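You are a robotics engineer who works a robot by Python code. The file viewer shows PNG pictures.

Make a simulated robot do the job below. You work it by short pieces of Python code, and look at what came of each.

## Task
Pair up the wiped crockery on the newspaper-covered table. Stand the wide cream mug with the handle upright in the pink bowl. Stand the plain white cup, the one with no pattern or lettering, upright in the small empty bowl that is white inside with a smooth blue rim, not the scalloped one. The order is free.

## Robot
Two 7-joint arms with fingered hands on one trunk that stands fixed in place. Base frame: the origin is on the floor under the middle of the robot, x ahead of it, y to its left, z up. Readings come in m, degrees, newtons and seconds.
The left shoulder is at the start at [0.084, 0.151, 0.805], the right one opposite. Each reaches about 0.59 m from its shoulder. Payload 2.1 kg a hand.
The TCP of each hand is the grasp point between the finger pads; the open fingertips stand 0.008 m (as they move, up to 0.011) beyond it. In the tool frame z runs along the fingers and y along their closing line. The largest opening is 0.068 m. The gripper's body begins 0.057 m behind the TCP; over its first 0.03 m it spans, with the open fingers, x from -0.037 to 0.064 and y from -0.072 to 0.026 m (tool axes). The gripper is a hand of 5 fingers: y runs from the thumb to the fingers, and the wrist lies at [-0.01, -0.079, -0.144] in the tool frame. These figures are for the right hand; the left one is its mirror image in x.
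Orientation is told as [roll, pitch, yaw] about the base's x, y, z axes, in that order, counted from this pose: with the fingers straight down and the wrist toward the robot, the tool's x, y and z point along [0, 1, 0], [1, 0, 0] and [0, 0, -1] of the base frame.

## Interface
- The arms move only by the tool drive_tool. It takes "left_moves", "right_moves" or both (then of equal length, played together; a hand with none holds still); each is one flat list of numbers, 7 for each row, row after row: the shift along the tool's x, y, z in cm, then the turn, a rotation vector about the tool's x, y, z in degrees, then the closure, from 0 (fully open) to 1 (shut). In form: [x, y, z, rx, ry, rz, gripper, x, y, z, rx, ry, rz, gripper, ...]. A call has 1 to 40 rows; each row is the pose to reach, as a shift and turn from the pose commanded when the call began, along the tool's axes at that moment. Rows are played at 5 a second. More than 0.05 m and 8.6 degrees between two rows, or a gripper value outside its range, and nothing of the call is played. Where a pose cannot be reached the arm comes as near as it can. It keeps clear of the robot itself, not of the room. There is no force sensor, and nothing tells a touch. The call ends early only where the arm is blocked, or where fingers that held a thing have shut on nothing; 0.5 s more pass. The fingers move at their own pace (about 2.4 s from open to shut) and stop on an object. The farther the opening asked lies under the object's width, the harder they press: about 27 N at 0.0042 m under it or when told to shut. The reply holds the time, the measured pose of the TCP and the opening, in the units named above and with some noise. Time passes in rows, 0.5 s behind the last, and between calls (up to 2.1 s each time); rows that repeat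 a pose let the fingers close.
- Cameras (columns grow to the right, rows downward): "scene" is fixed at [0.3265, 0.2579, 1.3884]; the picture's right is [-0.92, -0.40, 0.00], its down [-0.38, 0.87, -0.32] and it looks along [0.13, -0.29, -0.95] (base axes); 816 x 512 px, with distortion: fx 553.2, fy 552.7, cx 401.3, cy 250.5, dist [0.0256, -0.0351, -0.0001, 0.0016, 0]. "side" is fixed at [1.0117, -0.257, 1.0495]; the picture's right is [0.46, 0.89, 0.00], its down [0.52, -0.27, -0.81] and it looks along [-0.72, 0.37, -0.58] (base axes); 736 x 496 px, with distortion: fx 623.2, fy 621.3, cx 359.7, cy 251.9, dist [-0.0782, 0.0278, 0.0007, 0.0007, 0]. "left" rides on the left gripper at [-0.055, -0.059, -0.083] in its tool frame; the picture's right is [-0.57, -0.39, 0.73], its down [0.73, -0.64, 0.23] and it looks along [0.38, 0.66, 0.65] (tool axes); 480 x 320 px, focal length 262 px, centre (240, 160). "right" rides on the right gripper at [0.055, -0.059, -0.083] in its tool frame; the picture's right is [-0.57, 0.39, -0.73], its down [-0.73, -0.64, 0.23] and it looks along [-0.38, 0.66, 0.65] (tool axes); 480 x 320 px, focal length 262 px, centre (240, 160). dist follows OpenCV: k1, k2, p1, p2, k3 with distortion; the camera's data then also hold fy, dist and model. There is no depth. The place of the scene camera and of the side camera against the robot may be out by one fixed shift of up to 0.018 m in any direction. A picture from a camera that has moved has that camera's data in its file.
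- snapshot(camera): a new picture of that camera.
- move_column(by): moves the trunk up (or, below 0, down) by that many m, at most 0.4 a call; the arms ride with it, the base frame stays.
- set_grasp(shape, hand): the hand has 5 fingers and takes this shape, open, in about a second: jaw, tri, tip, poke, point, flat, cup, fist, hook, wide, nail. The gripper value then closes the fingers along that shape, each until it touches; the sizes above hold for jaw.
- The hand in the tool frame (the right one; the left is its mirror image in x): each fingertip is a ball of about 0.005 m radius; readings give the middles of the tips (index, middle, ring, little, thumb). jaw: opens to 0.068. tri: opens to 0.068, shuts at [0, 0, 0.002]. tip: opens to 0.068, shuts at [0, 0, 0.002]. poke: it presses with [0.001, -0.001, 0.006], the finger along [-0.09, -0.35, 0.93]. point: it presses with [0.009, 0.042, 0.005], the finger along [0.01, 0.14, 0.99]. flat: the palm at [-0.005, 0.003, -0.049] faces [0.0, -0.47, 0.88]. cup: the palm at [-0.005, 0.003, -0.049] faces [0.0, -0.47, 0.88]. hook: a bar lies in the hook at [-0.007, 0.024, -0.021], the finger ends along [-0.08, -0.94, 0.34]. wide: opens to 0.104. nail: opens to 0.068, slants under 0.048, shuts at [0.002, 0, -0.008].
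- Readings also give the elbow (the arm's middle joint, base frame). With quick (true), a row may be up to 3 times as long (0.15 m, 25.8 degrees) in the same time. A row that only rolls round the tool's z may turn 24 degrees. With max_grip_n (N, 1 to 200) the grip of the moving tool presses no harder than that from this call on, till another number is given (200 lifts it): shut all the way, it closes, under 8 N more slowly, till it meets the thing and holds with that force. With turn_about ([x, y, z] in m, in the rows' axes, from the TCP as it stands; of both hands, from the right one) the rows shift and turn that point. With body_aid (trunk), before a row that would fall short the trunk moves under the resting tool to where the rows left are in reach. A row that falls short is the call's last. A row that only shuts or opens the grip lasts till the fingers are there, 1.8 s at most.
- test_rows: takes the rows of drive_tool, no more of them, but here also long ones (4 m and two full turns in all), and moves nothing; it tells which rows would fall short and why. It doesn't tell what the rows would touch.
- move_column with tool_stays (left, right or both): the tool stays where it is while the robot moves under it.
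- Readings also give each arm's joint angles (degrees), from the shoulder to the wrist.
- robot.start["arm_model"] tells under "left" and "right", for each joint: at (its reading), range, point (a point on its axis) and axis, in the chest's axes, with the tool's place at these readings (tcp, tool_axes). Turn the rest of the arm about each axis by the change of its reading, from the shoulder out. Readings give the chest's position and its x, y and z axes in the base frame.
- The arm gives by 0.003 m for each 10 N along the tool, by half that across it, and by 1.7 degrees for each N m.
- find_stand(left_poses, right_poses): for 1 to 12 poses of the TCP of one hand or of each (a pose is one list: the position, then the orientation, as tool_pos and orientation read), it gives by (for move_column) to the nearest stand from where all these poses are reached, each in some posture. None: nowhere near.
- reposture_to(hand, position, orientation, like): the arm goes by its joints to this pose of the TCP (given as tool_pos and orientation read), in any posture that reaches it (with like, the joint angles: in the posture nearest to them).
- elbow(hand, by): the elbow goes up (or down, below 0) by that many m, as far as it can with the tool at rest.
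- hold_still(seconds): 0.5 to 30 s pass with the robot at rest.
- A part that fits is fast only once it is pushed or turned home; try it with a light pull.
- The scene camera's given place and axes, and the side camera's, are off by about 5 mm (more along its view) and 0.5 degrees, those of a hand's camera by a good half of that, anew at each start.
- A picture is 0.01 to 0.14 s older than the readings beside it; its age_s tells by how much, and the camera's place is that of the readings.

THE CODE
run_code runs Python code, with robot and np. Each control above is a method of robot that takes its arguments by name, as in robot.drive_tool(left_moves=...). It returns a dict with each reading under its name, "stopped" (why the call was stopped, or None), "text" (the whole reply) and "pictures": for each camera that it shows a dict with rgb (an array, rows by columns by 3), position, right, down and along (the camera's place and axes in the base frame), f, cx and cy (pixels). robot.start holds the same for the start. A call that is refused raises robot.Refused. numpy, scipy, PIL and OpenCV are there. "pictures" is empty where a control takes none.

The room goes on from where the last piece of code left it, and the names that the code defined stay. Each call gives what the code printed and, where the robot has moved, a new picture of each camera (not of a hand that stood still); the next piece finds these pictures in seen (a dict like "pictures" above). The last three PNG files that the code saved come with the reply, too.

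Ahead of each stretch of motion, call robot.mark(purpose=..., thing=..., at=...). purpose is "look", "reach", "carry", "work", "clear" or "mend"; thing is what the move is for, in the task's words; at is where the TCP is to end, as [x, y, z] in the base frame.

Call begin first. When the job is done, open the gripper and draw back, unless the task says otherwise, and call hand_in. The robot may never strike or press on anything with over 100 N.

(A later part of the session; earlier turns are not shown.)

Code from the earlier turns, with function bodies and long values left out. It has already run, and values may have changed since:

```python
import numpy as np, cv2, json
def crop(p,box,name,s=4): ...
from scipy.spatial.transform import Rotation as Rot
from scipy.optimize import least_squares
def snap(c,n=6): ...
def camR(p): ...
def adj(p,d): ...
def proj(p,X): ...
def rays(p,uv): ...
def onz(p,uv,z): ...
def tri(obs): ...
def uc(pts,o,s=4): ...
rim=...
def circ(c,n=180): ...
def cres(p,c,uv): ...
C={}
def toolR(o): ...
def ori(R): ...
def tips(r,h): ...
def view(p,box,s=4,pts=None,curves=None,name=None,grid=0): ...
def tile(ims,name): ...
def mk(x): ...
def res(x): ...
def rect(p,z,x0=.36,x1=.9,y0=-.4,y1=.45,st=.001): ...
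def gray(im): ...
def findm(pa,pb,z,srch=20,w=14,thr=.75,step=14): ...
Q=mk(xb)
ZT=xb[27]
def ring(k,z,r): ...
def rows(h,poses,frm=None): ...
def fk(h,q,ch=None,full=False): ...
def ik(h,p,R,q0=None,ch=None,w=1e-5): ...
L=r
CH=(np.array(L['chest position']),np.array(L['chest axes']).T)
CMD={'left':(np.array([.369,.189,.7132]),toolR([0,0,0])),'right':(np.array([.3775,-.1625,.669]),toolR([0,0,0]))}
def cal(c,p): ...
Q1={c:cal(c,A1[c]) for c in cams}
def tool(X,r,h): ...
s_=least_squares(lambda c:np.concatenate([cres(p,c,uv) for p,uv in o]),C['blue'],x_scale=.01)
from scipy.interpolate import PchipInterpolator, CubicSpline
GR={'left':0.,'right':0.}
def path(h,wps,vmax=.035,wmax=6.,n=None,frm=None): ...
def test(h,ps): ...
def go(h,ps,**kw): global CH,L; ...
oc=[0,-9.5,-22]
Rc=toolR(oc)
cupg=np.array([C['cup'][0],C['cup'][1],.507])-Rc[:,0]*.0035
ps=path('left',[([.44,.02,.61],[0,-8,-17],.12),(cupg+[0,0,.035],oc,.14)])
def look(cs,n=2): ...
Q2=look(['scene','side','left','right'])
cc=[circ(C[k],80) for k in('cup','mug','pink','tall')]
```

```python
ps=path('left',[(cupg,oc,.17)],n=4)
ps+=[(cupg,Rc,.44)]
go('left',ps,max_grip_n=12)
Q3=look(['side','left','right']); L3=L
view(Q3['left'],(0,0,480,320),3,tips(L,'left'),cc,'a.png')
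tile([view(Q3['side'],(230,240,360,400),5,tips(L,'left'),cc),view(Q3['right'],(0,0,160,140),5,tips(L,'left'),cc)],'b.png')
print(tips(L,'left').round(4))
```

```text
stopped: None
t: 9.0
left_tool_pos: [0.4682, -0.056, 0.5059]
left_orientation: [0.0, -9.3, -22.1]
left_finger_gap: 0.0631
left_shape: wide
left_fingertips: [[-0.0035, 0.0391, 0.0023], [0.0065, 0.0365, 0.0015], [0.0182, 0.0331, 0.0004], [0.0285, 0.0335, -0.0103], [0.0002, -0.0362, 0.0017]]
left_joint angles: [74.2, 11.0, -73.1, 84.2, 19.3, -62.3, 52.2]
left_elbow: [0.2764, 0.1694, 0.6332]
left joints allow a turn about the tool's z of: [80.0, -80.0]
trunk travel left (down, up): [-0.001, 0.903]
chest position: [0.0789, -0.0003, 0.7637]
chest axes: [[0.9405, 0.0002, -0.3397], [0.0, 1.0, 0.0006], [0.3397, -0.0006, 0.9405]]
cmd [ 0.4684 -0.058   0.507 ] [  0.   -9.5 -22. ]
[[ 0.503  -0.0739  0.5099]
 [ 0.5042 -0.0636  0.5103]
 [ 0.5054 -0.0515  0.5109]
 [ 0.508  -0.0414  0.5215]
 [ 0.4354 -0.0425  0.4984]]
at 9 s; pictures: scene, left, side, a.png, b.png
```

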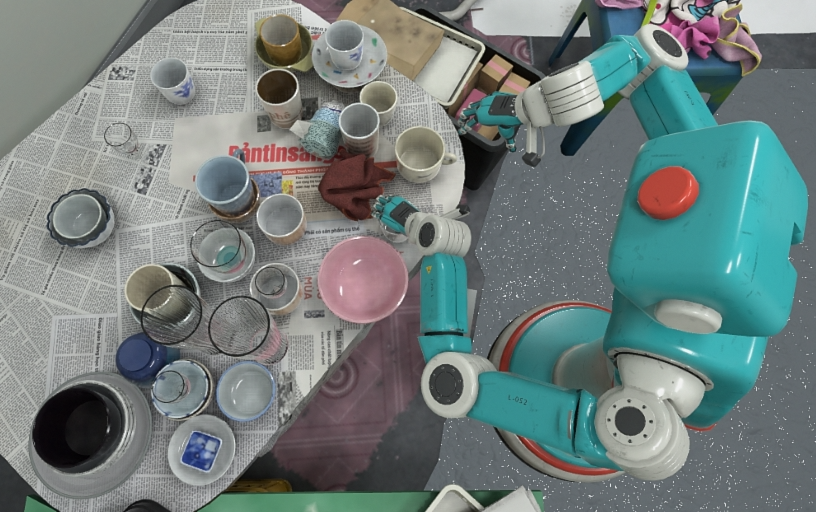

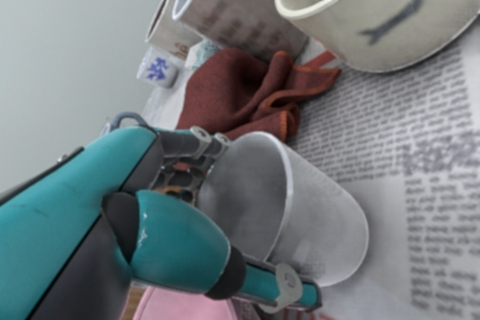

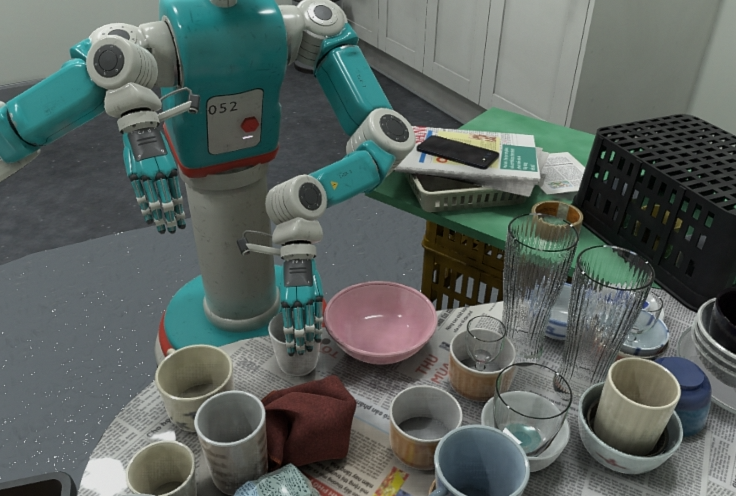

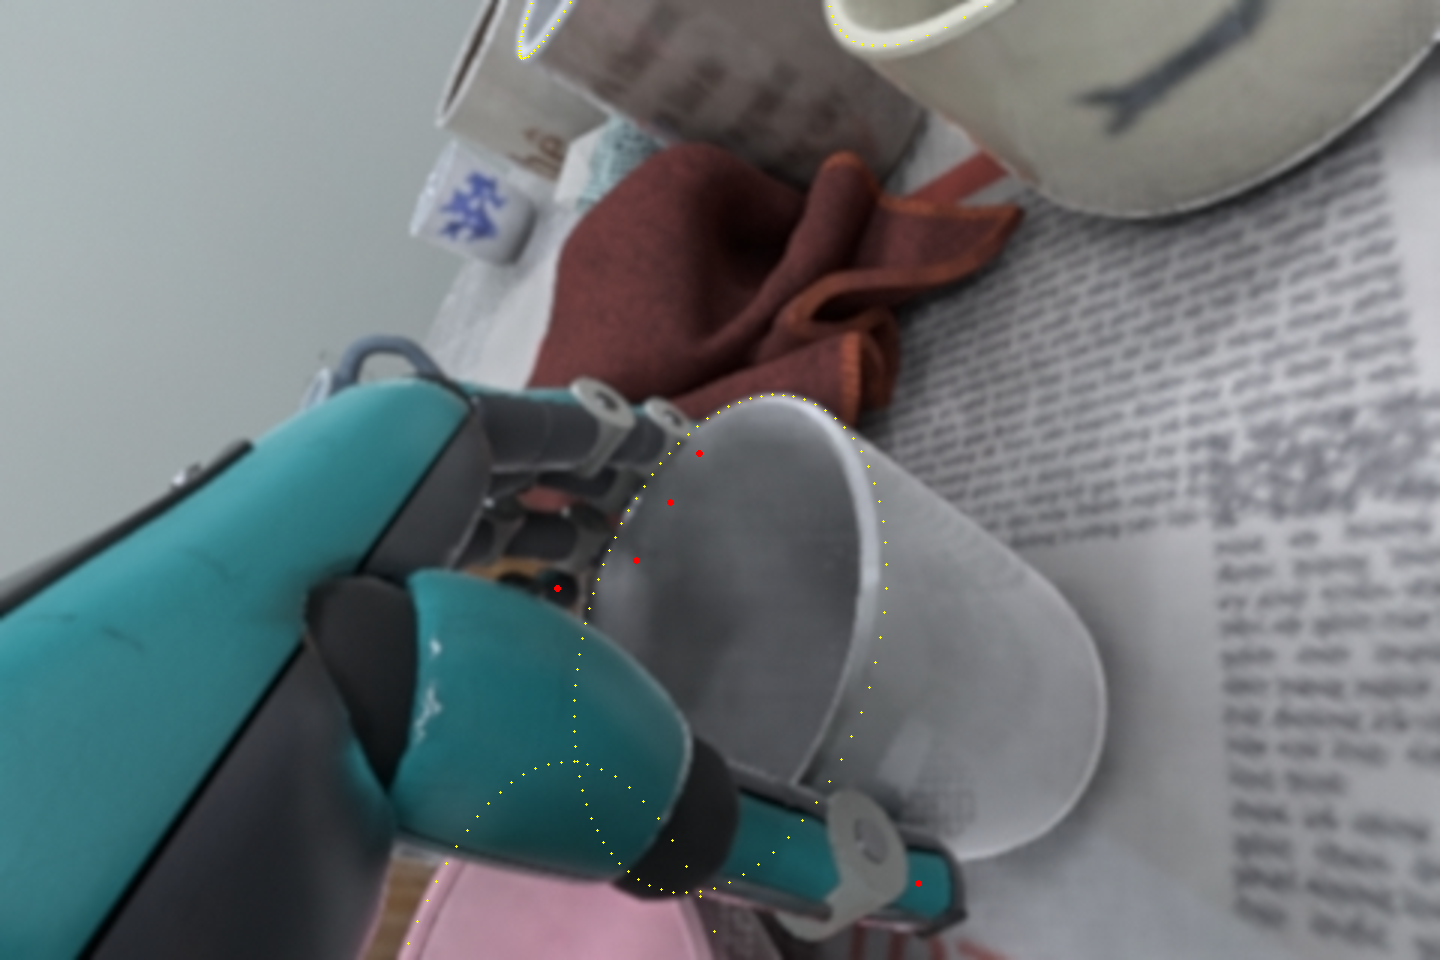

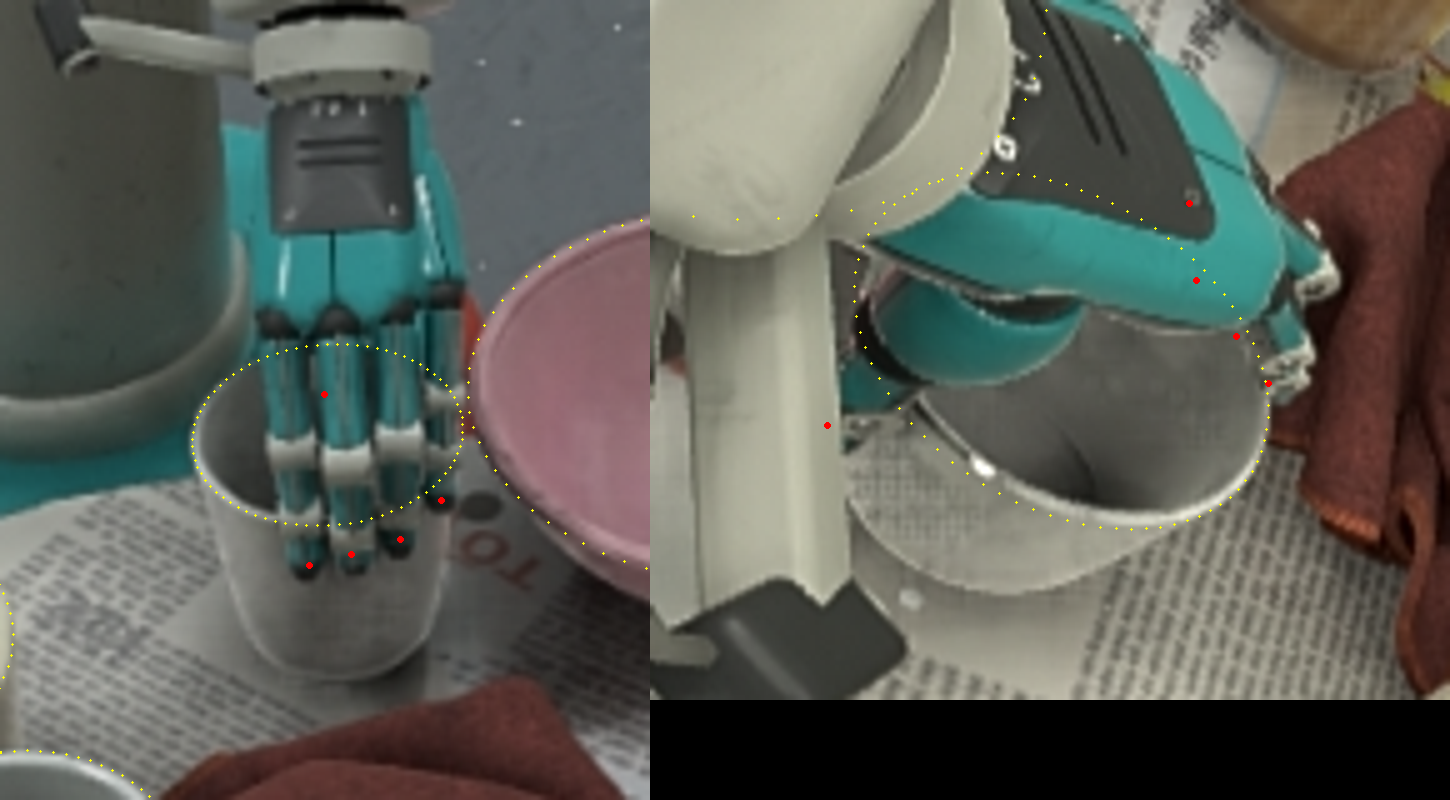

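```python
robot.mark(purpose='carry',thing='plain white cup',at=[0.567,0.294,0.512])
ps=path('left',[(cupg+[0,0,.03],oc,.44),(cupg+[0,.012,.07],[0,-9.5,-21],.44)],n=6)
go('left',ps)
Q4=look(['side','left','right']); L4=L
def campose(p): return p['position'],camR(p).T
def ride(X,pa,pb):
    a,Ra=campose(pa); b,Rb=campose(pb); return ((X-a)@Ra)@Rb.T+b
cupm=[circ(C['cup'],80),ring('cup',ZT+.004,.0225)]
cm=[ride(x,Q3['left'],Q4['left']) for x in cupm]
tile([view(Q3['left'],(160,100,400,320),3,None,cupm),view(Q4['left'],(160,100,400,320),3,None,cm)],'a.png')
tile([view(Q4['side'],(230,200,360,360),5,tips(L,'left'),cm),view(Q4['right'],(0,0,160,140),5,tips(L,'left'),cm)],'b.png')
```

```text
stopped: None
t: 10.7
left_tool_pos: [0.4693, -0.0442, 0.5769]
left_orientation: [0.0, -9.3, -21.2]
left_finger_gap: 0.0614
left_shape: wide
left_fingertips: [[-0.0041, 0.0371, 0.0021], [0.008, 0.0348, 0.0033], [0.0179, 0.0316, 0.0002], [0.0285, 0.0335, -0.0103], [0.0002, -0.0362, 0.0017]]
left_joint angles: [81.3, 13.9, -66.8, 94.6, 27.7, -75.1, 49.5]
left_elbow: [0.2905, 0.18, 0.6632]
left joints allow a turn about the tool's z of: [100.0, -90.0]
trunk travel left (down, up): [-0.001, 0.903]
chest position: [0.0791, -0.0003, 0.7637]
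chest axes: [[0.9404, 0.0002, -0.34], [0.0, 1.0, 0.0006], [0.34, -0.0006, 0.9404]]
cmd [ 0.4684 -0.046   0.577 ] [ -0.   -9.5 -21. ]
at 11 s; pictures: scene, left, side, a.png, b.png
```

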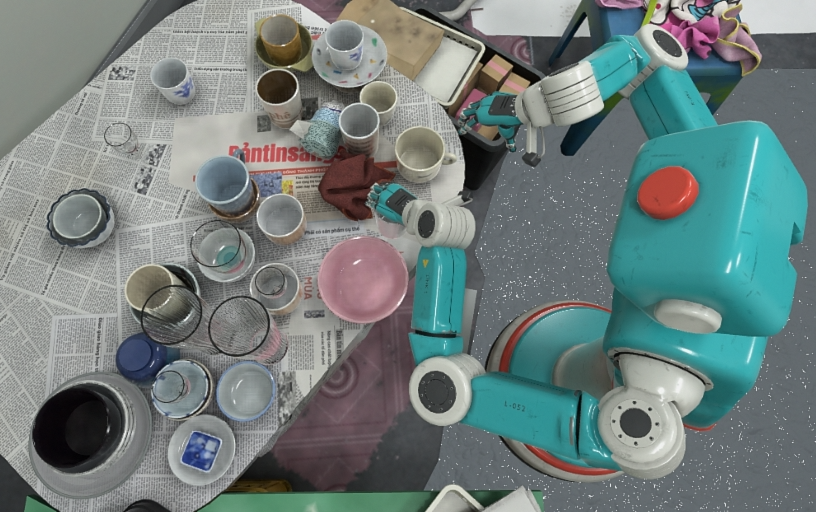

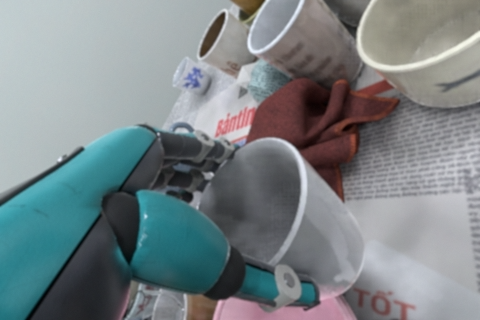

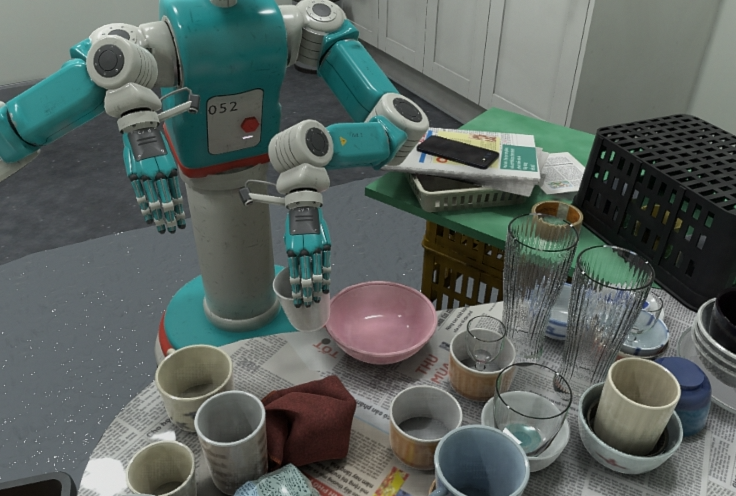

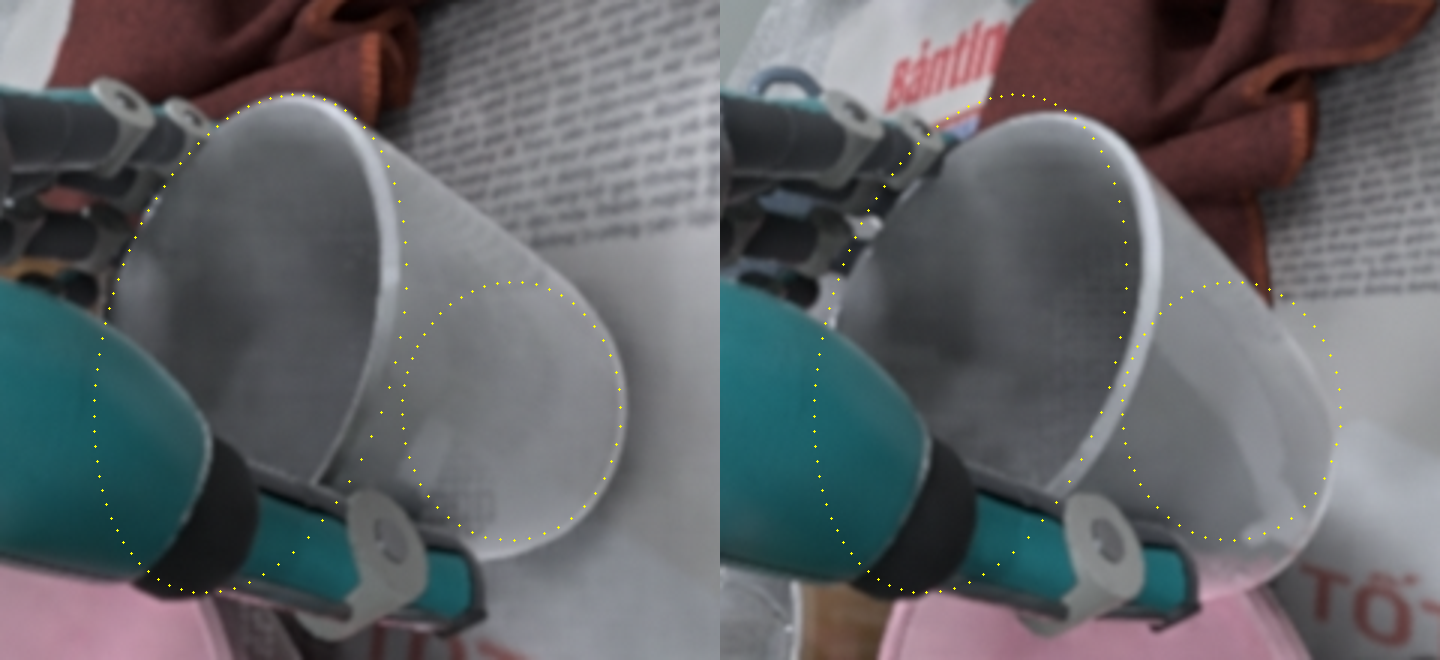

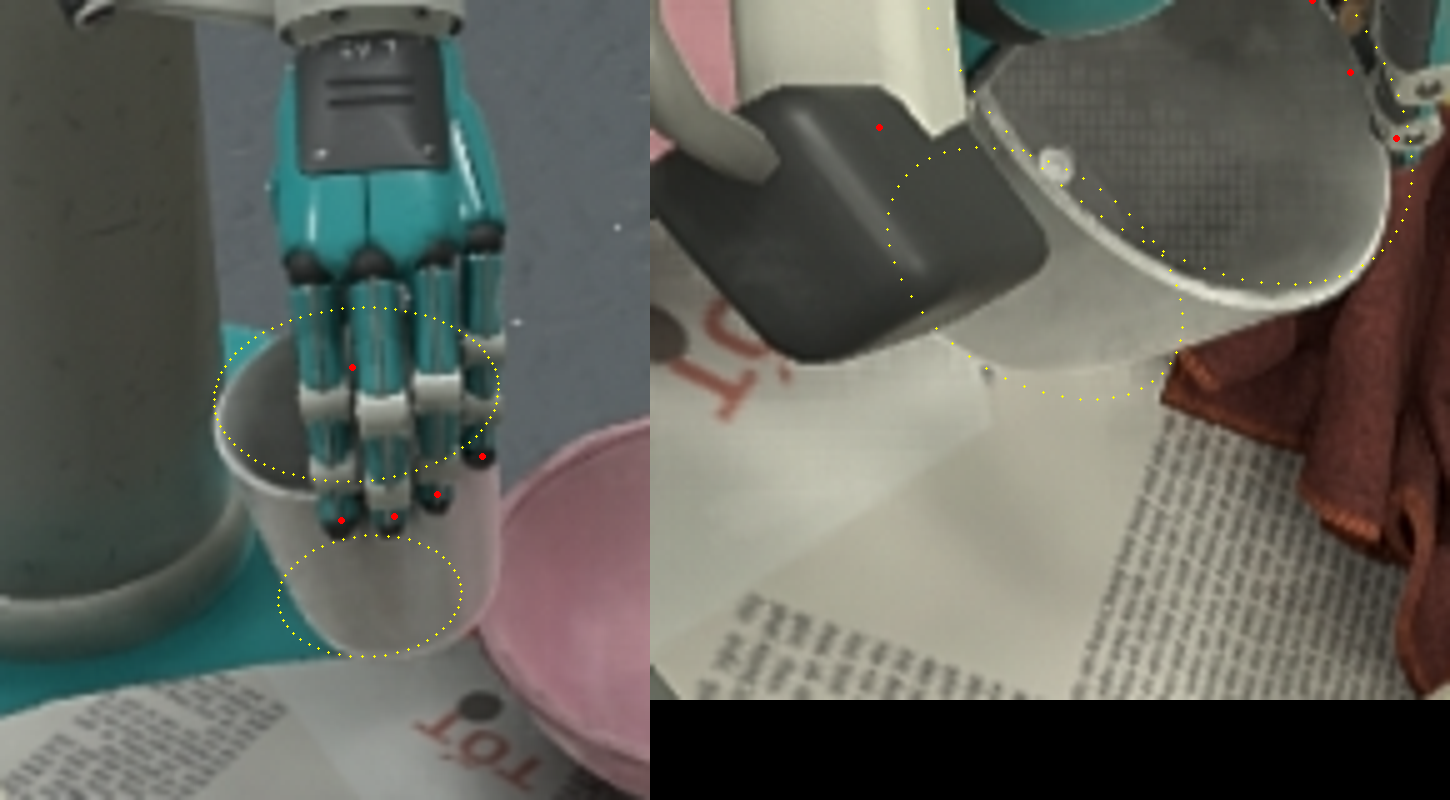

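```python
Q4b=look(['side','left','right'],3)
tile([view(Q4['left'],(160,100,400,320),3),view(Q4b['left'],(160,100,400,320),3)],'a.png')
def flow(a,b,box):
    ga=cv2.cvtColor(a['rgb'],cv2.COLOR_RGB2GRAY).astype(np.float32); gb=cv2.cvtColor(b['rgb'],cv2.COLOR_RGB2GRAY).astype(np.float32)
    x0,y0,x1,y1=box; M=np.array([[1,0,x0],[0,1,y0]],np.float32)
    cc_,M=cv2.findTransformECC(ga[y0:y1,x0:x1],gb,M,cv2.MOTION_TRANSLATION); return (M[:,2]-[x0,y0]).round(2),round(cc_,3)
print(flow(Q4['left'],Q4b['left'],(255,132,315,200)),flow(Q4['left'],seen['left'],(255,132,315,200)))
# body of revolution fit: pose = rim centre + tilt (rx, ry)
def body(x,prof,n=120):
    R=Rot.from_rotvec([x[3],x[4],0]).as_matrix(); t=np.linspace(0,2*np.pi,n,endpoint=False)
    return [np.c_[r*np.cos(t),r*np.sin(t),np.full(n,-d)]@R.T+x[:3] for d,r in prof]
def sdist(poly,uv):
    h=cv2.convexHull(poly.astype(np.float32),returnPoints=False)[:,0]; a=poly[h]; b=np.roll(a,-1,0); t=b-a; n=np.c_[t[:,1],-t[:,0]]; n/=np.linalg.norm(n,axis=1)[:,None]
    if np.mean(np.sum(n*(a-a.mean(0)),1))<0:n=-n
    return np.max(np.einsum('ijk,jk->ij',uv[:,None]-a[None],n),1)
def bres(x,prof,obs):
    B=body(x,prof); r=[]
    for p,kind,uv in obs: r.append(sdist(proj(p,B[0] if kind=='rim' else np.vstack(B)),uv))
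    return np.concatenate(r)
ob0=[(Q2['left'],'rim',uc([(730,720),(905,484),(1050,680),(1000,525),(775,565),(975,868),(760,850)],(0,0),3)),
(Q2['left'],'sil',uc([(1100,598),(1160,650),(1198,750),(1175,830),(1120,877),(1020,895)],(0,0),3)),
(Q3['left'],'rim',uc([(780,394),(880,560),(850,430),(835,750),(590,620)],(0,0),3)),
(Q3['left'],'sil',uc([(960,505),(1060,590),(1106,700),(1085,790),(1030,845)],(0,0),3)),
(Q['side'],'rim',rim['cup']['side']),(Q['right'],'rim',rim['cup']['right']),(Q['scene'],'rim',rim['cup']['scene']),
(Q3['side'],'sil',uc([(228,580),(255,645),(335,680),(415,650),(445,580)],(230,240),5))]
ds=[0,.02,.04,.052,.060,.0645]
f=lambda y:np.r_[bres(np.r_[y[:3],0,0],list(zip(ds,y[3:])),ob0),(y[3:]-[.033,.031,.029,.027,.025,.022])*100]
s_=least_squares(f,np.r_[C['cup'][:3],.033,.031,.029,.027,.025,.022],x_scale=.01); print(s_.x.round(4),np.abs(s_.fun).max())
cupprof=list(zip(ds,s_.x[3:])); cup0=s_.x[:3]
ob=[(Q4['left'],'rim',uc([(335,112),(442,250),(400,140),(420,375),(365,462),(225,152),(116,310)],(160,100),3)),
(Q4['left'],'sil',uc([(500,245),(575,325),(616,440),(595,535),(540,587)],(160,100),3)),
(Q4['side'],'rim',uc([(214,425),(240,475),(290,499),(250,352)],(230,200),5)),
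(Q4['side'],'sil',uc([(275,570),(320,640),(390,659),(470,630),(499,540)],(230,200),5)),
(Q4['right'],'rim',uc([(741,200),(630,309),(710,275),(450,235)],(0,0),5))]
s_=least_squares(lambda x:bres(x,cupprof,ob),np.r_[cup0+[0,.012,.067],0,0],x_scale=.01); xc=s_.x; print(xc[:3].round(4),np.degrees(xc[3:]).round(1),s_.fun.round(1))
tile([view(Q4['left'],(160,100,400,320),3,None,body(xc,cupprof,50)),view(Q4['side'],(230,220,360,350),5,None,body(xc,cupprof,40))],'b.png')
Rcup=Rot.from_rotvec([xc[3],xc[4],0]).as_matrix(); T=(tips(L,'left')-xc[:3])@Rcup; print(np.c_[np.linalg.norm(T[:,:2],axis=1),np.degrees(np.arctan2(T[:,1],T[:,0])),T[:,2]].round(4))
```

```text
(array([-0.01,  0.02]), 1.0) (array([-0.  ,  0.02]), 1.0)
[ 0.4698 -0.0549  0.5184  0.0331  0.0311  0.0289  0.0276  0.0254  0.0221] 1.7086855040322717
[ 0.4702 -0.0445  0.5865] [8.9 1. ] [-0.3  0.8 -0.4  1.2 -1.5  0.8 -0.1  0.   0.7 -0.9  0.4  0.2  0.  -0.2
  0.   0.7 -0.1  0.4  0.3  0.9 -0.8 -0.6 -0.3 -0.6 -0.6]
[[ 3.660000e-02 -2.854420e+01 -2.500000e-03]
 [ 3.510000e-02 -9.580300e+00 -5.800000e-03]
 [ 3.510000e-02  8.129200e+00 -5.000000e-03]
 [ 4.190000e-02  2.290990e+01  4.100000e-03]
 [ 3.510000e-02  1.626504e+02 -1.960000e-02]]
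at 11 s; pictures: a.png, b.png
```

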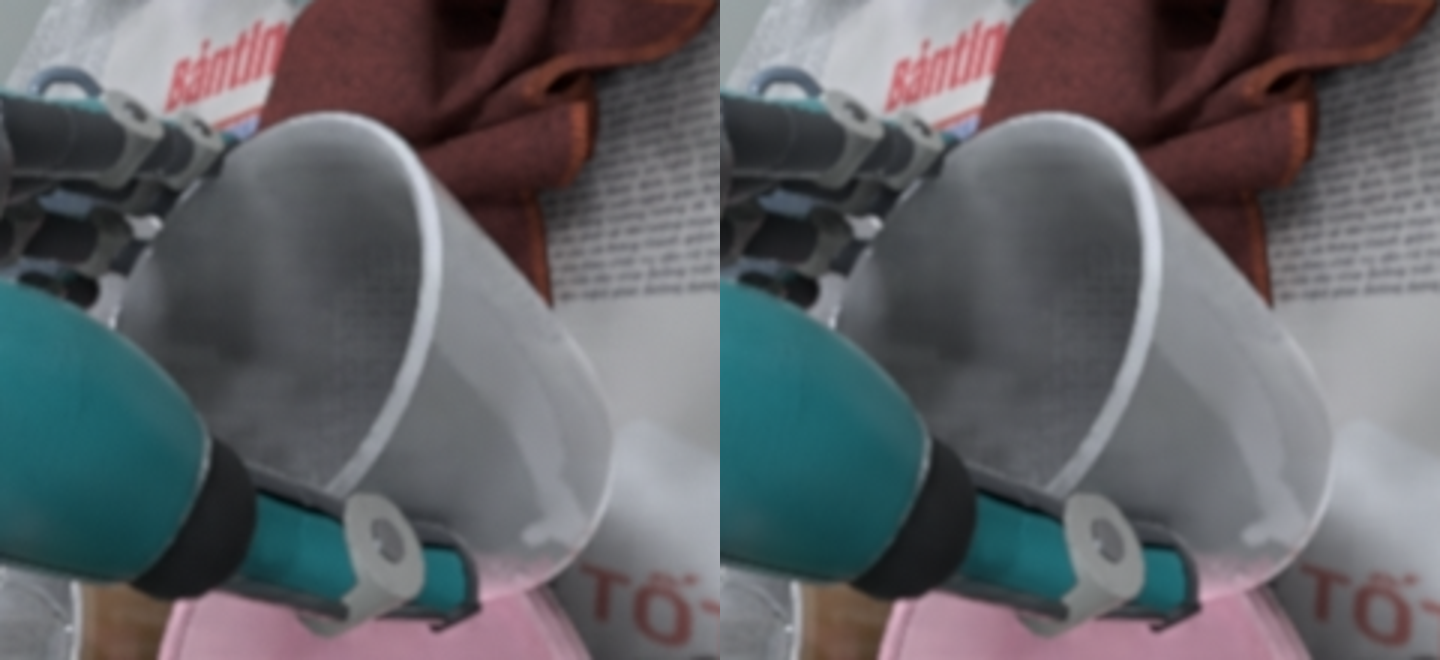

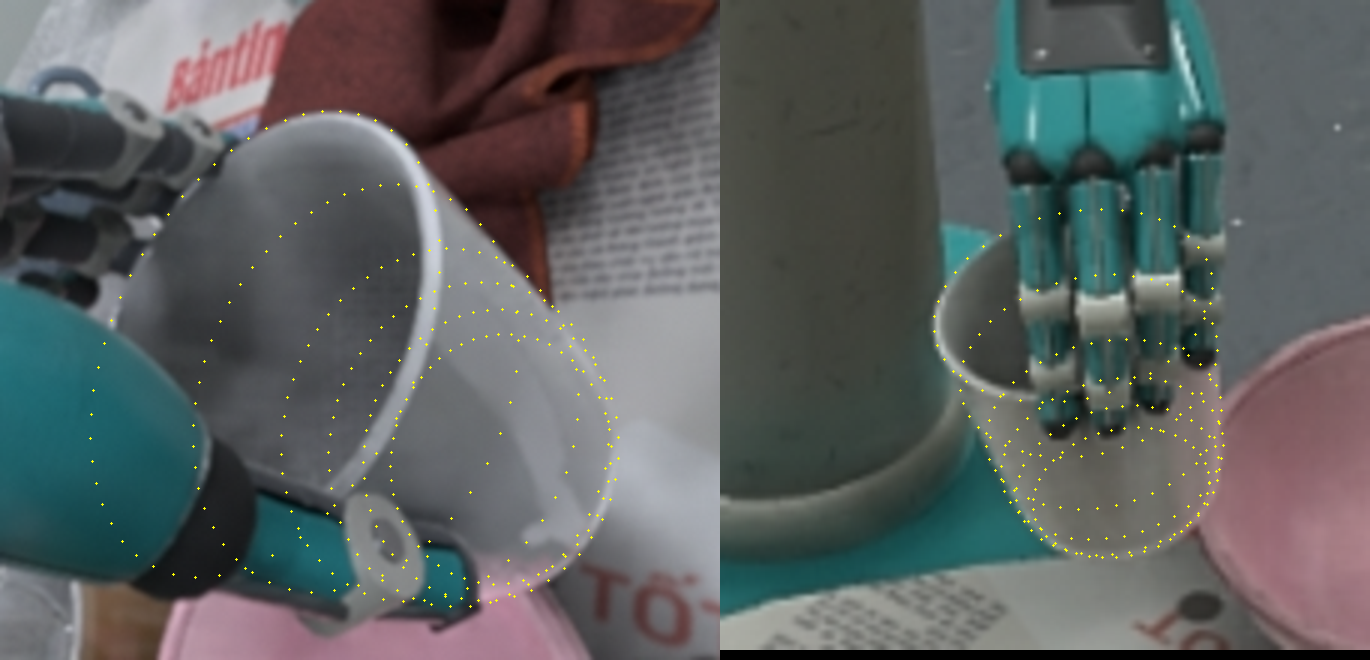

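```python
def seg(a,b,r,n=6): return [np.r_[np.array(a)*(1-t)+np.array(b)*t,r] for t in np.linspace(0,1,n)]
def handsph(h,half=.038):
    k=(half-.038)/.018; s=[]
    for x0,x1,m,pip,tz in[(-.007,-.004,(.0204,-.0514),(.0284+.013*k,-.023-.009*k),.002),(.0063,.007,(.0237,-.054),(.041+.01*k,-.028-.011*k),.003),(.02,.018,(.02,-.054),(.037+.01*k,-.029-.01*k),0),(.032,.029,(.014,-.055),(.024+.01*k,-.033-.007*k),-.012)]:
        s+=seg([x0,*m],[x0,*pip],.007,4)+seg([x0,*pip],[x1,half,tz-.01*k],.006,4)
    s+=seg([-.003,-.0186,-.06],[0,-.028,-.036],.014,3)+seg([0,-.028,-.033],[0,-half,.001-.012*k],.0065,5)
    for x in(-.003,.01,.025): s+=seg([x,.014,-.056],[x,-.025,-.076],.014,4)
    s+=seg([.01,-.035,-.087],[.01,-.05,-.108],.032,2)+seg([.01,-.05,-.108],[.01,-.079,-.144],.038,2)+[np.r_[.01,-.079,-.144,.05]]
    s+=seg([-.06,-.066,-.092],[-.015,-.04,-.09],.017,4)
    s=np.array(s)
    if h=='right': s[:,0]*=-1
    return s
def obst(k,rb=None):
    c=C[k]; rb=c[3] if rb is None else rb; out=[]
    for t in np.linspace(0,1,int((c[2]-ZT)/.004)+2): out.append(circ([c[0],c[1],ZT+t*(c[2]+.001-ZT),rb+(c[3]+.001-rb)*np.sin(t*np.pi/2)],60))
    return np.vstack(out)
from scipy.spatial import cKDTree
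OB={k:cKDTree(obst(k,rb)) for k,rb in dict(g1=.028,g2=.028,pink=.04,blue=.035,ram1=None,ram2=None,shot=None,shot2=None,stack=.047,saucer=None,tall=None,small=None).items()}
def clear(h,ps,load=None,half=.038):
    hs=handsph(h,half); out={}
    for i,(p,R,g) in enumerate(ps):
        for nm,X,r in[('hand',hs[:,:3],hs[:,3])]+([('load',load,0)] if load is not None else []):
            W=X@R.T+p
            for k,t in OB.items():
                d=(t.query(W)[0]-r).min()
                if d<out.get((nm,k),(.04,))[0]: out[(nm,k)]=(round(float(d),4),i)
    return out
# cup in the commanded tool frame
pc,Rcm=CMD['left']
cupT=(Rcm.T@(xc[:3]-pc),Rcm.T@Rcup); load=(np.vstack(body(xc,cupprof+[(.068,.02)],40))-pc)@Rcm
def place(rimc,dyaw,T):
    R=Rot.from_euler('z',dyaw,degrees=True).as_matrix()@T[1].T; return np.array(rimc)-R@T[0],R
for dy in(25,30,35,40,45,50):
    p,R=place([C['blue'][0],C['blue'][1]+.001,cup0[2]+.005],dy,cupT)
    q,e=ik('left',p,R,q0=[75,32,-38,40,41,-40,9])
    print(dy,p.round(4),ori(R).round(1),q.round(0),round(e,4),clear('left',[(p+[0,.004,.055],R,0),(p,R,0)],load))
```

```text
25 [0.5663 0.2922 0.5142] [ -8.2 -13.5   5.6] [ 72.  34. -28.  41.  57. -39. -10.] 0.0 {('hand', 'g1'): (0.0275, 1), ('hand', 'g2'): (0.0381, 0), ('hand', 'shot'): (0.0282, 1), ('load', 'g1'): (0.0105, 1), ('load', 'blue'): (0.0129, 1), ('load', 'stack'): (0.0214, 1), ('hand', 'blue'): (0.0063, 1), ('hand', 'stack'): (0.013, 1), ('load', 'saucer'): (0.0284, 1)}
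30 [0.5666 0.2922 0.5142] [ -8.2 -13.5  10.6] [ 70.  34. -29.  46.  48. -38.   4.] 0.0 {('hand', 'g1'): (0.0275, 1), ('hand', 'shot'): (0.029, 1), ('load', 'g1'): (0.0104, 1), ('load', 'blue'): (0.0128, 1), ('load', 'stack'): (0.0212, 1), ('hand', 'blue'): (0.0063, 1), ('hand', 'stack'): (0.0136, 1), ('load', 'saucer'): (0.0283, 1)}
35 [0.5669 0.2922 0.5142] [ -8.2 -13.5  15.6] [ 70.  35. -34.  49.  41. -38.  18.] 0.0 {('hand', 'g1'): (0.0246, 1), ('hand', 'shot'): (0.0302, 1), ('load', 'g1'): (0.0105, 1), ('load', 'blue'): (0.0129, 1), ('load', 'stack'): (0.0214, 1), ('hand', 'blue'): (0.0063, 1), ('hand', 'stack'): (0.0136, 1), ('load', 'saucer'): (0.0283, 1)}
40 [0.5672 0.2923 0.5142] [ -8.2 -13.5  20.6] [ 68.  33. -28.  51.  30. -42.  26.] 0.0 {('hand', 'g1'): (0.0183, 1), ('hand', 'shot'): (0.0304, 1), ('load', 'g1'): (0.0105, 1), ('load', 'blue'): (0.0129, 1), ('load', 'stack'): (0.0212, 1), ('hand', 'blue'): (0.0063, 1), ('hand', 'stack'): (0.0137, 1), ('load', 'saucer'): (0.0284, 1)}
45 [0.5675 0.2923 0.5142] [ -8.2 -13.5  25.6] [ 67.  31. -26.  53.  21. -45.  34.] 0.0 {('hand', 'g1'): (0.0119, 1), ('hand', 'shot'): (0.0309, 1), ('load', 'g1'): (0.0104, 1), ('load', 'blue'): (0.0128, 1), ('load', 'stack'): (0.0213, 1), ('hand', 'blue'): (0.0064, 1), ('hand', 'stack'): (0.014, 1), ('load', 'saucer'): (0.0283, 1)}
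50 [0.5677 0.2924 0.5142] [ -8.2 -13.5  30.6] [ 67.  28. -23.  53.  13. -48.  40.] 0.0 {('hand', 'g1'): (0.0053, 1), ('hand', 'shot'): (0.0304, 1), ('load', 'g1'): (0.0104, 1), ('load', 'blue'): (0.0129, 1), ('load', 'stack'): (0.0213, 1), ('hand', 'blue'): (0.0065, 1), ('hand', 'stack'): (0.0149, 1), ('load', 'saucer'): (0.0284, 1)}
at 11 s; pictures: none, as the robot has not moved
```

```python
pb,Rb=place([C['blue'][0],C['blue'][1]+.001,cup0[2]+.005],28,cupT); obl=ori(Rb)
ps=path('left',[([.466,.09,.585],[-6,-12.5,-12],.44),([.466,.225,.582],[obl[0],obl[1],2],.44),([.485,.285,.578],[obl[0],obl[1],6],.44),([.525,.306,.574],obl,.44),(pb+[-.003,.006,.054],obl,.44)],vmax=.03)
print(len(ps),clear('left',ps,load)); t=test('left',ps+[(pb,Rb,.44)]); print(t)
print(np.array([p for p,_,_ in ps]).round(3))
```

```text
21 {('load', 'pink'): (0.023, 3), ('hand', 'g1'): (0.0288, 11), ('load', 'g1'): (0.0129, 20), ('load', 'blue'): (0.0168, 17), ('load', 'stack'): (0.0297, 20), ('hand', 'shot'): (0.0367, 20)}
every row is in reach
left fingertips at the last pose, as now bent (base frame): [[0.602, 0.294, 0.521], [0.599, 0.304, 0.518], [0.593, 0.315, 0.518], [0.592, 0.326, 0.527], [0.533, 0.287, 0.503]]
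[[ 0.468 -0.043  0.577]
 [ 0.468 -0.035  0.578]
 [ 0.468 -0.023  0.579]
 [ 0.467 -0.006  0.581]
 [ 0.467  0.014  0.582]
 [ 0.466  0.037  0.584]
 [ 0.466  0.063  0.585]
 [ 0.466  0.09   0.585]
 [ 0.466  0.119  0.585]
 [ 0.466  0.149  0.584]
 [ 0.466  0.179  0.584]
 [ 0.466  0.208  0.583]
 [ 0.467  0.237  0.581]
 [ 0.475  0.266  0.58 ]
 [ 0.486  0.286  0.578]
 [ 0.505  0.3    0.576]
 [ 0.525  0.306  0.574]
 [ 0.541  0.305  0.572]
 [ 0.553  0.302  0.57 ]
 [ 0.561  0.3    0.569]
 [ 0.563  0.298  0.568]]
at 11 s; pictures: scene, side
```

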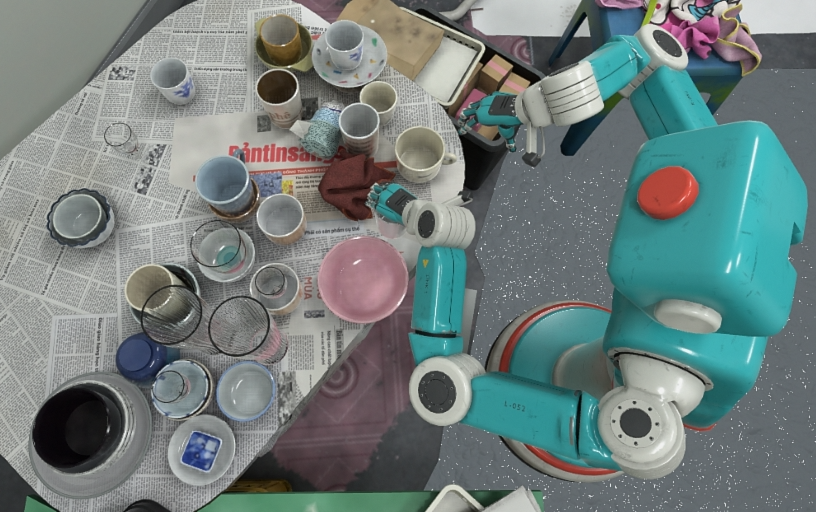

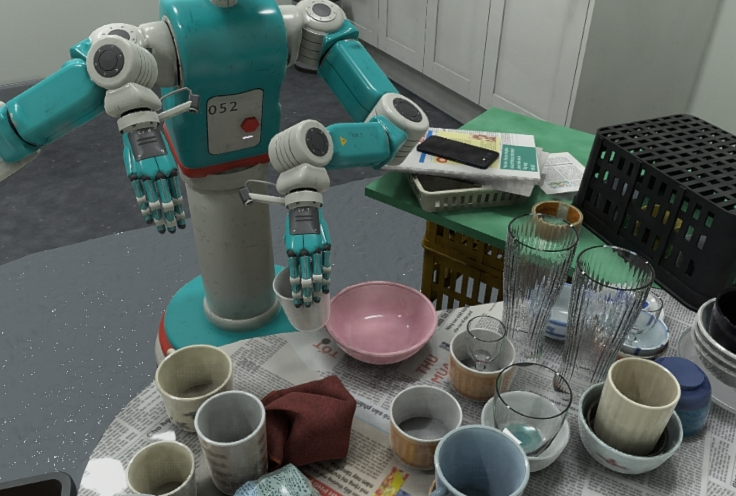

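```python
robot.mark(purpose='carry',thing='plain white cup',at=[float(v) for v in pb])
go('left',ps)
Q5=look(['scene','side','left'],3); L5=L
print(flow(Q4['left'],Q5['left'],(270,150,310,240)))
cm=[ride(x,Q4['left'],Q5['left']) for x in body(xc,[cupprof[0],cupprof[-1]],60)]
cb=[circ(C[k],100) for k in('blue','g1','stack','shot','saucer')]+[ring('g1',ZT,.028)]
view(Q5['left'],(0,0,480,320),3,None,cm+cb,'a.png')
tile([view(Q5['scene'],(160,280,320,450),4.5,None,cm+cb),view(Q5['side'],(500,200,660,380),4.5,None,cm+cb)],'b.png')
```

```text
stopped: None
t: 15.4
left_tool_pos: [0.5624, 0.2987, 0.5674]
left_orientation: [-8.0, -13.5, 8.8]
left_finger_gap: 0.0614
left_shape: wide
left_fingertips: [[-0.0041, 0.0371, 0.0021], [0.0065, 0.0336, 0.0029], [0.0188, 0.0315, 0.0012], [0.0285, 0.0335, -0.0103], [0.0004, -0.0352, 0.0025]]
left_joint angles: [79.8, 47.1, -50.4, 57.4, 60.6, -41.4, 15.0]
left_elbow: [0.244, 0.2969, 0.6869]
left joints allow a turn about the tool's z of: [10.0, -70.0]
trunk travel left (down, up): [-0.001, 0.903]
chest position: [0.0785, 0.0011, 0.7631]
chest axes: [[0.9401, -0.0001, -0.341], [0.0, 1.0, -0.0002], [0.341, 0.0002, 0.9401]]
cmd [0.5635 0.2982 0.5682] [ -8.2 -13.5   8.6]
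(array([0.1 , 1.68]), 0.851)
at 15 s; pictures: scene, left, side, a.png, b.png
```

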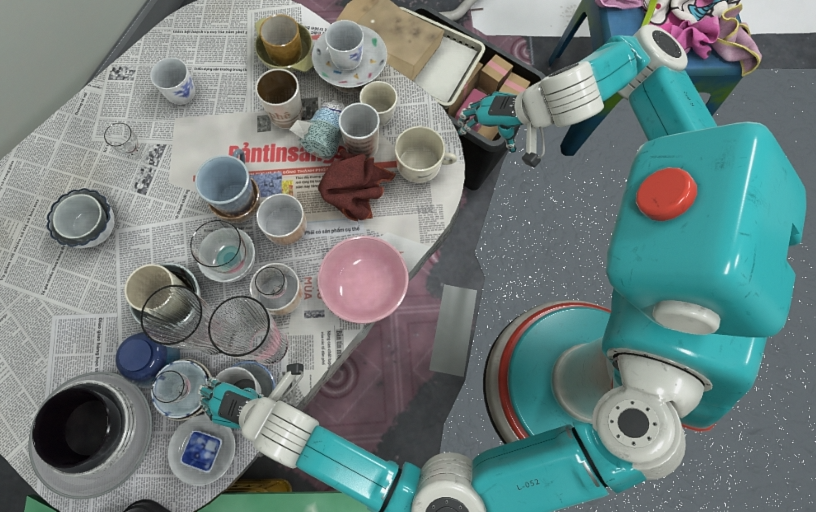

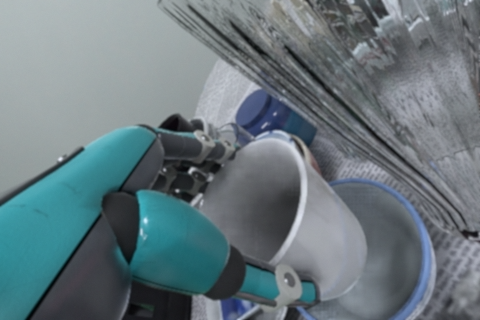

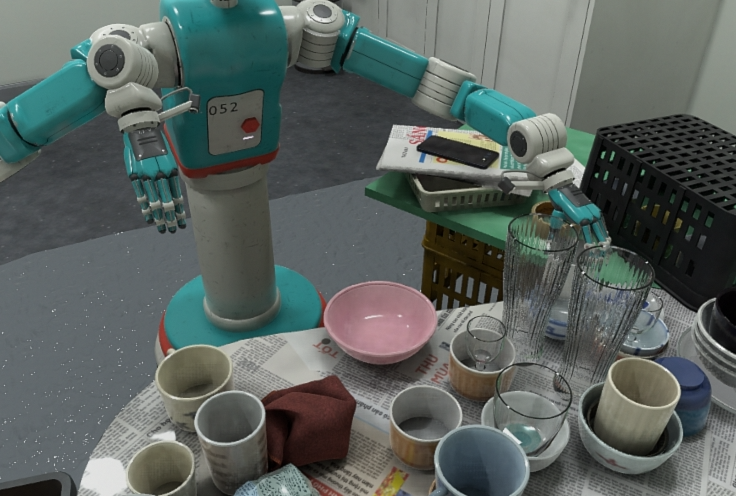

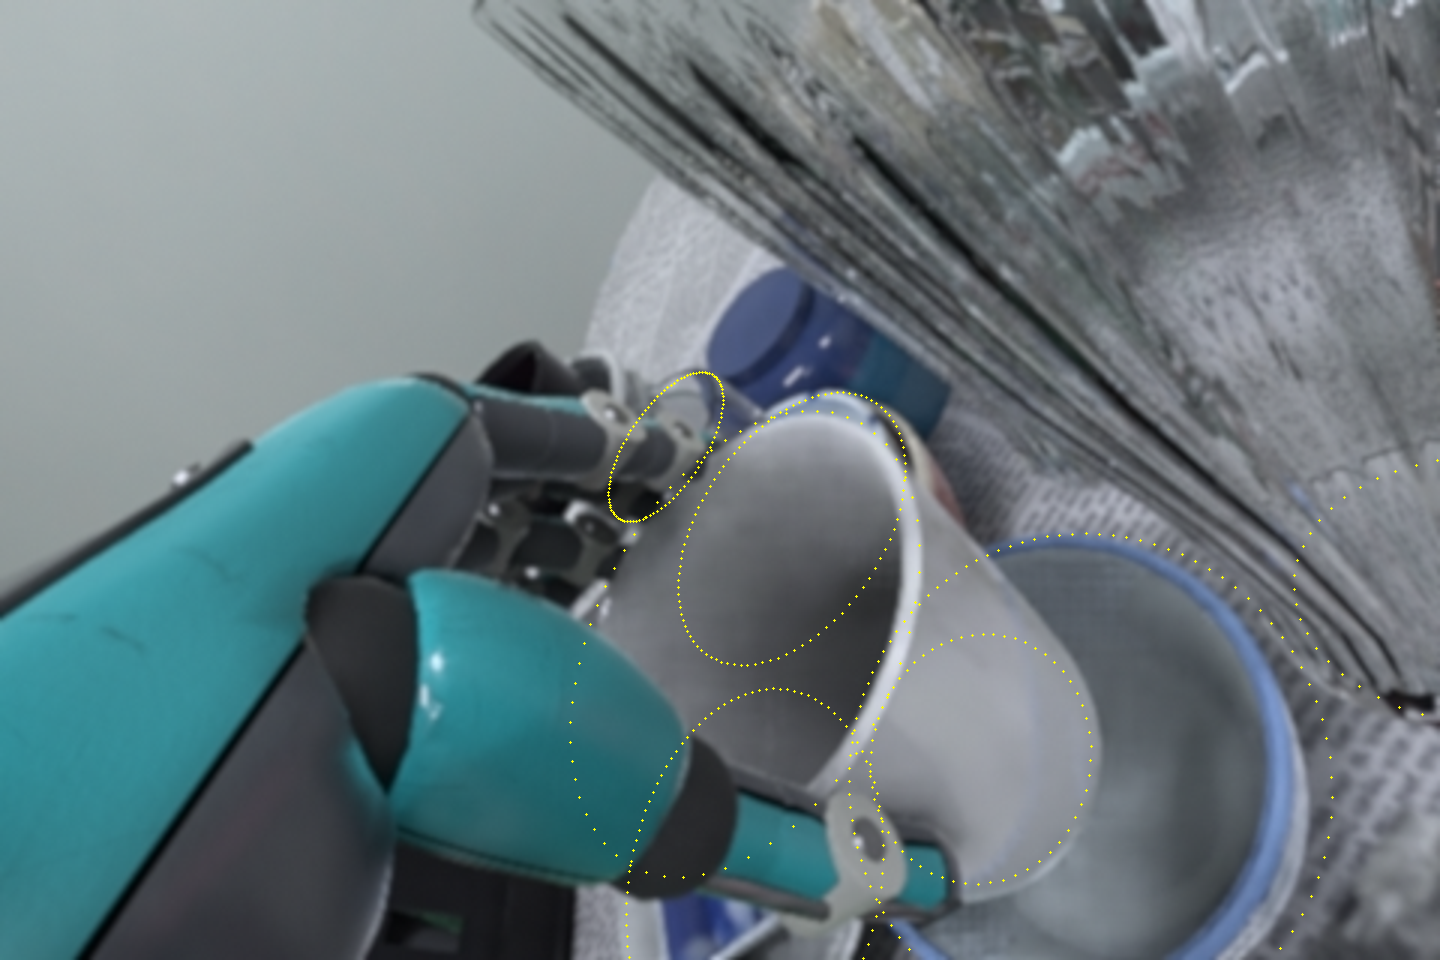

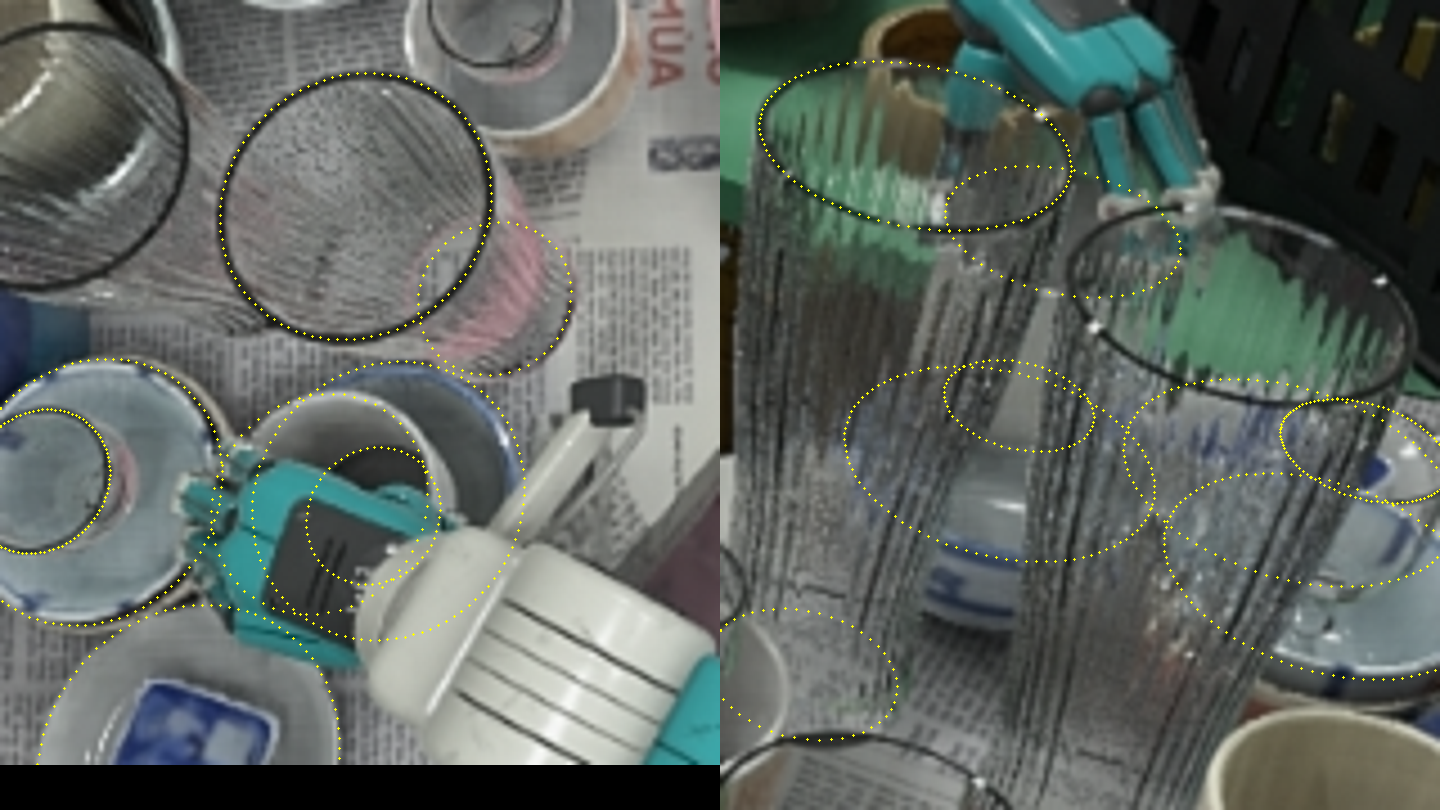

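```python
def shift(p,d): q=dict(p); q['position']=p['position']+d; return q
bl5=uc([(1000,549),(1090,534),(1190,558),(1260,640),(1294,750),(1280,860),(1225,945),(895,925),(915,952)],(0,0),3)
cupsc=uc([(335,392),(400,410),(444,480),(270,420),(252,440)],(160,280),4.5)
o=[(Q['scene'],rim['blue']['scene']),(Q['left'],rim['blue']['left']),(Q1['left'],uc([(713,535),(842,510),(790,437),(770,605)],(0,0),3)),(Q['side'],uc([(370,124),(300,404)],(515,265),7))]
def f(x):
    c=x[:4]; d=x[4:7]; p=shift(Q5['left'],d)
    return np.concatenate([cres(pp,c,uv) for pp,uv in o]+[cres(p,c,bl5)/1.5,sdist(proj(Q5['scene'],cm[0]+d),cupsc),d/.003,
       sdist(proj(p,circ(C['g1'])),uc([(473,8)],(0,0),3))/2, sdist(proj(p,circ(C['shot'])),uc([(700,373),(722,395)],(0,0),3))/2, sdist(proj(p,circ(C['stack'])),uc([(835,390),(790,400)],(0,0),3))/2,
       sdist(proj(Q5['side'],np.vstack(cm)+d),uc([(285,449)],(500,200),4.5))])
s_=least_squares(f,np.r_[C['blue'],0,0,0],x_scale=.01); print(s_.x.round(4),s_.fun.round(1)); xf=s_.x
print('cup rim centre',(cm[0].mean(0)+xf[4:]).round(4),'cup foot ring',(cm[1].mean(0)+xf[4:]).round(4))
p=shift(Q5['left'],xf[4:]); 
view(p,(280,120,480,320),5,None,[circ(xf[:4],100),circ([xf[0],xf[1],ZT+.005,.03],60),circ([xf[0],xf[1],ZT+.018,.041],60),ring('g1',ZT,.028)],'a.png')
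```

```text
[ 0.5665  0.2946  0.495   0.0452 -0.003  -0.0016 -0.0022] [-0.5  0.  -0.3 -0.3 -0.7 -1.7 -0.1 -0.1 -1.4 -0.4 -0.7 -0.4 -1.2  0.3
  2.   1.  -1.4  0.1  0.4  0.1  0.4  1.   0.2  0.5  0.4  1.   0.2 -0.1
 -1.  -0.5 -0.7  1.8 -0.7  1.9 -0.5 -0.5 -0.5]
cup rim centre [0.5605 0.299  0.5748] cup foot ring [0.5609 0.299  0.5103]
at 15 s; pictures: a.png
```

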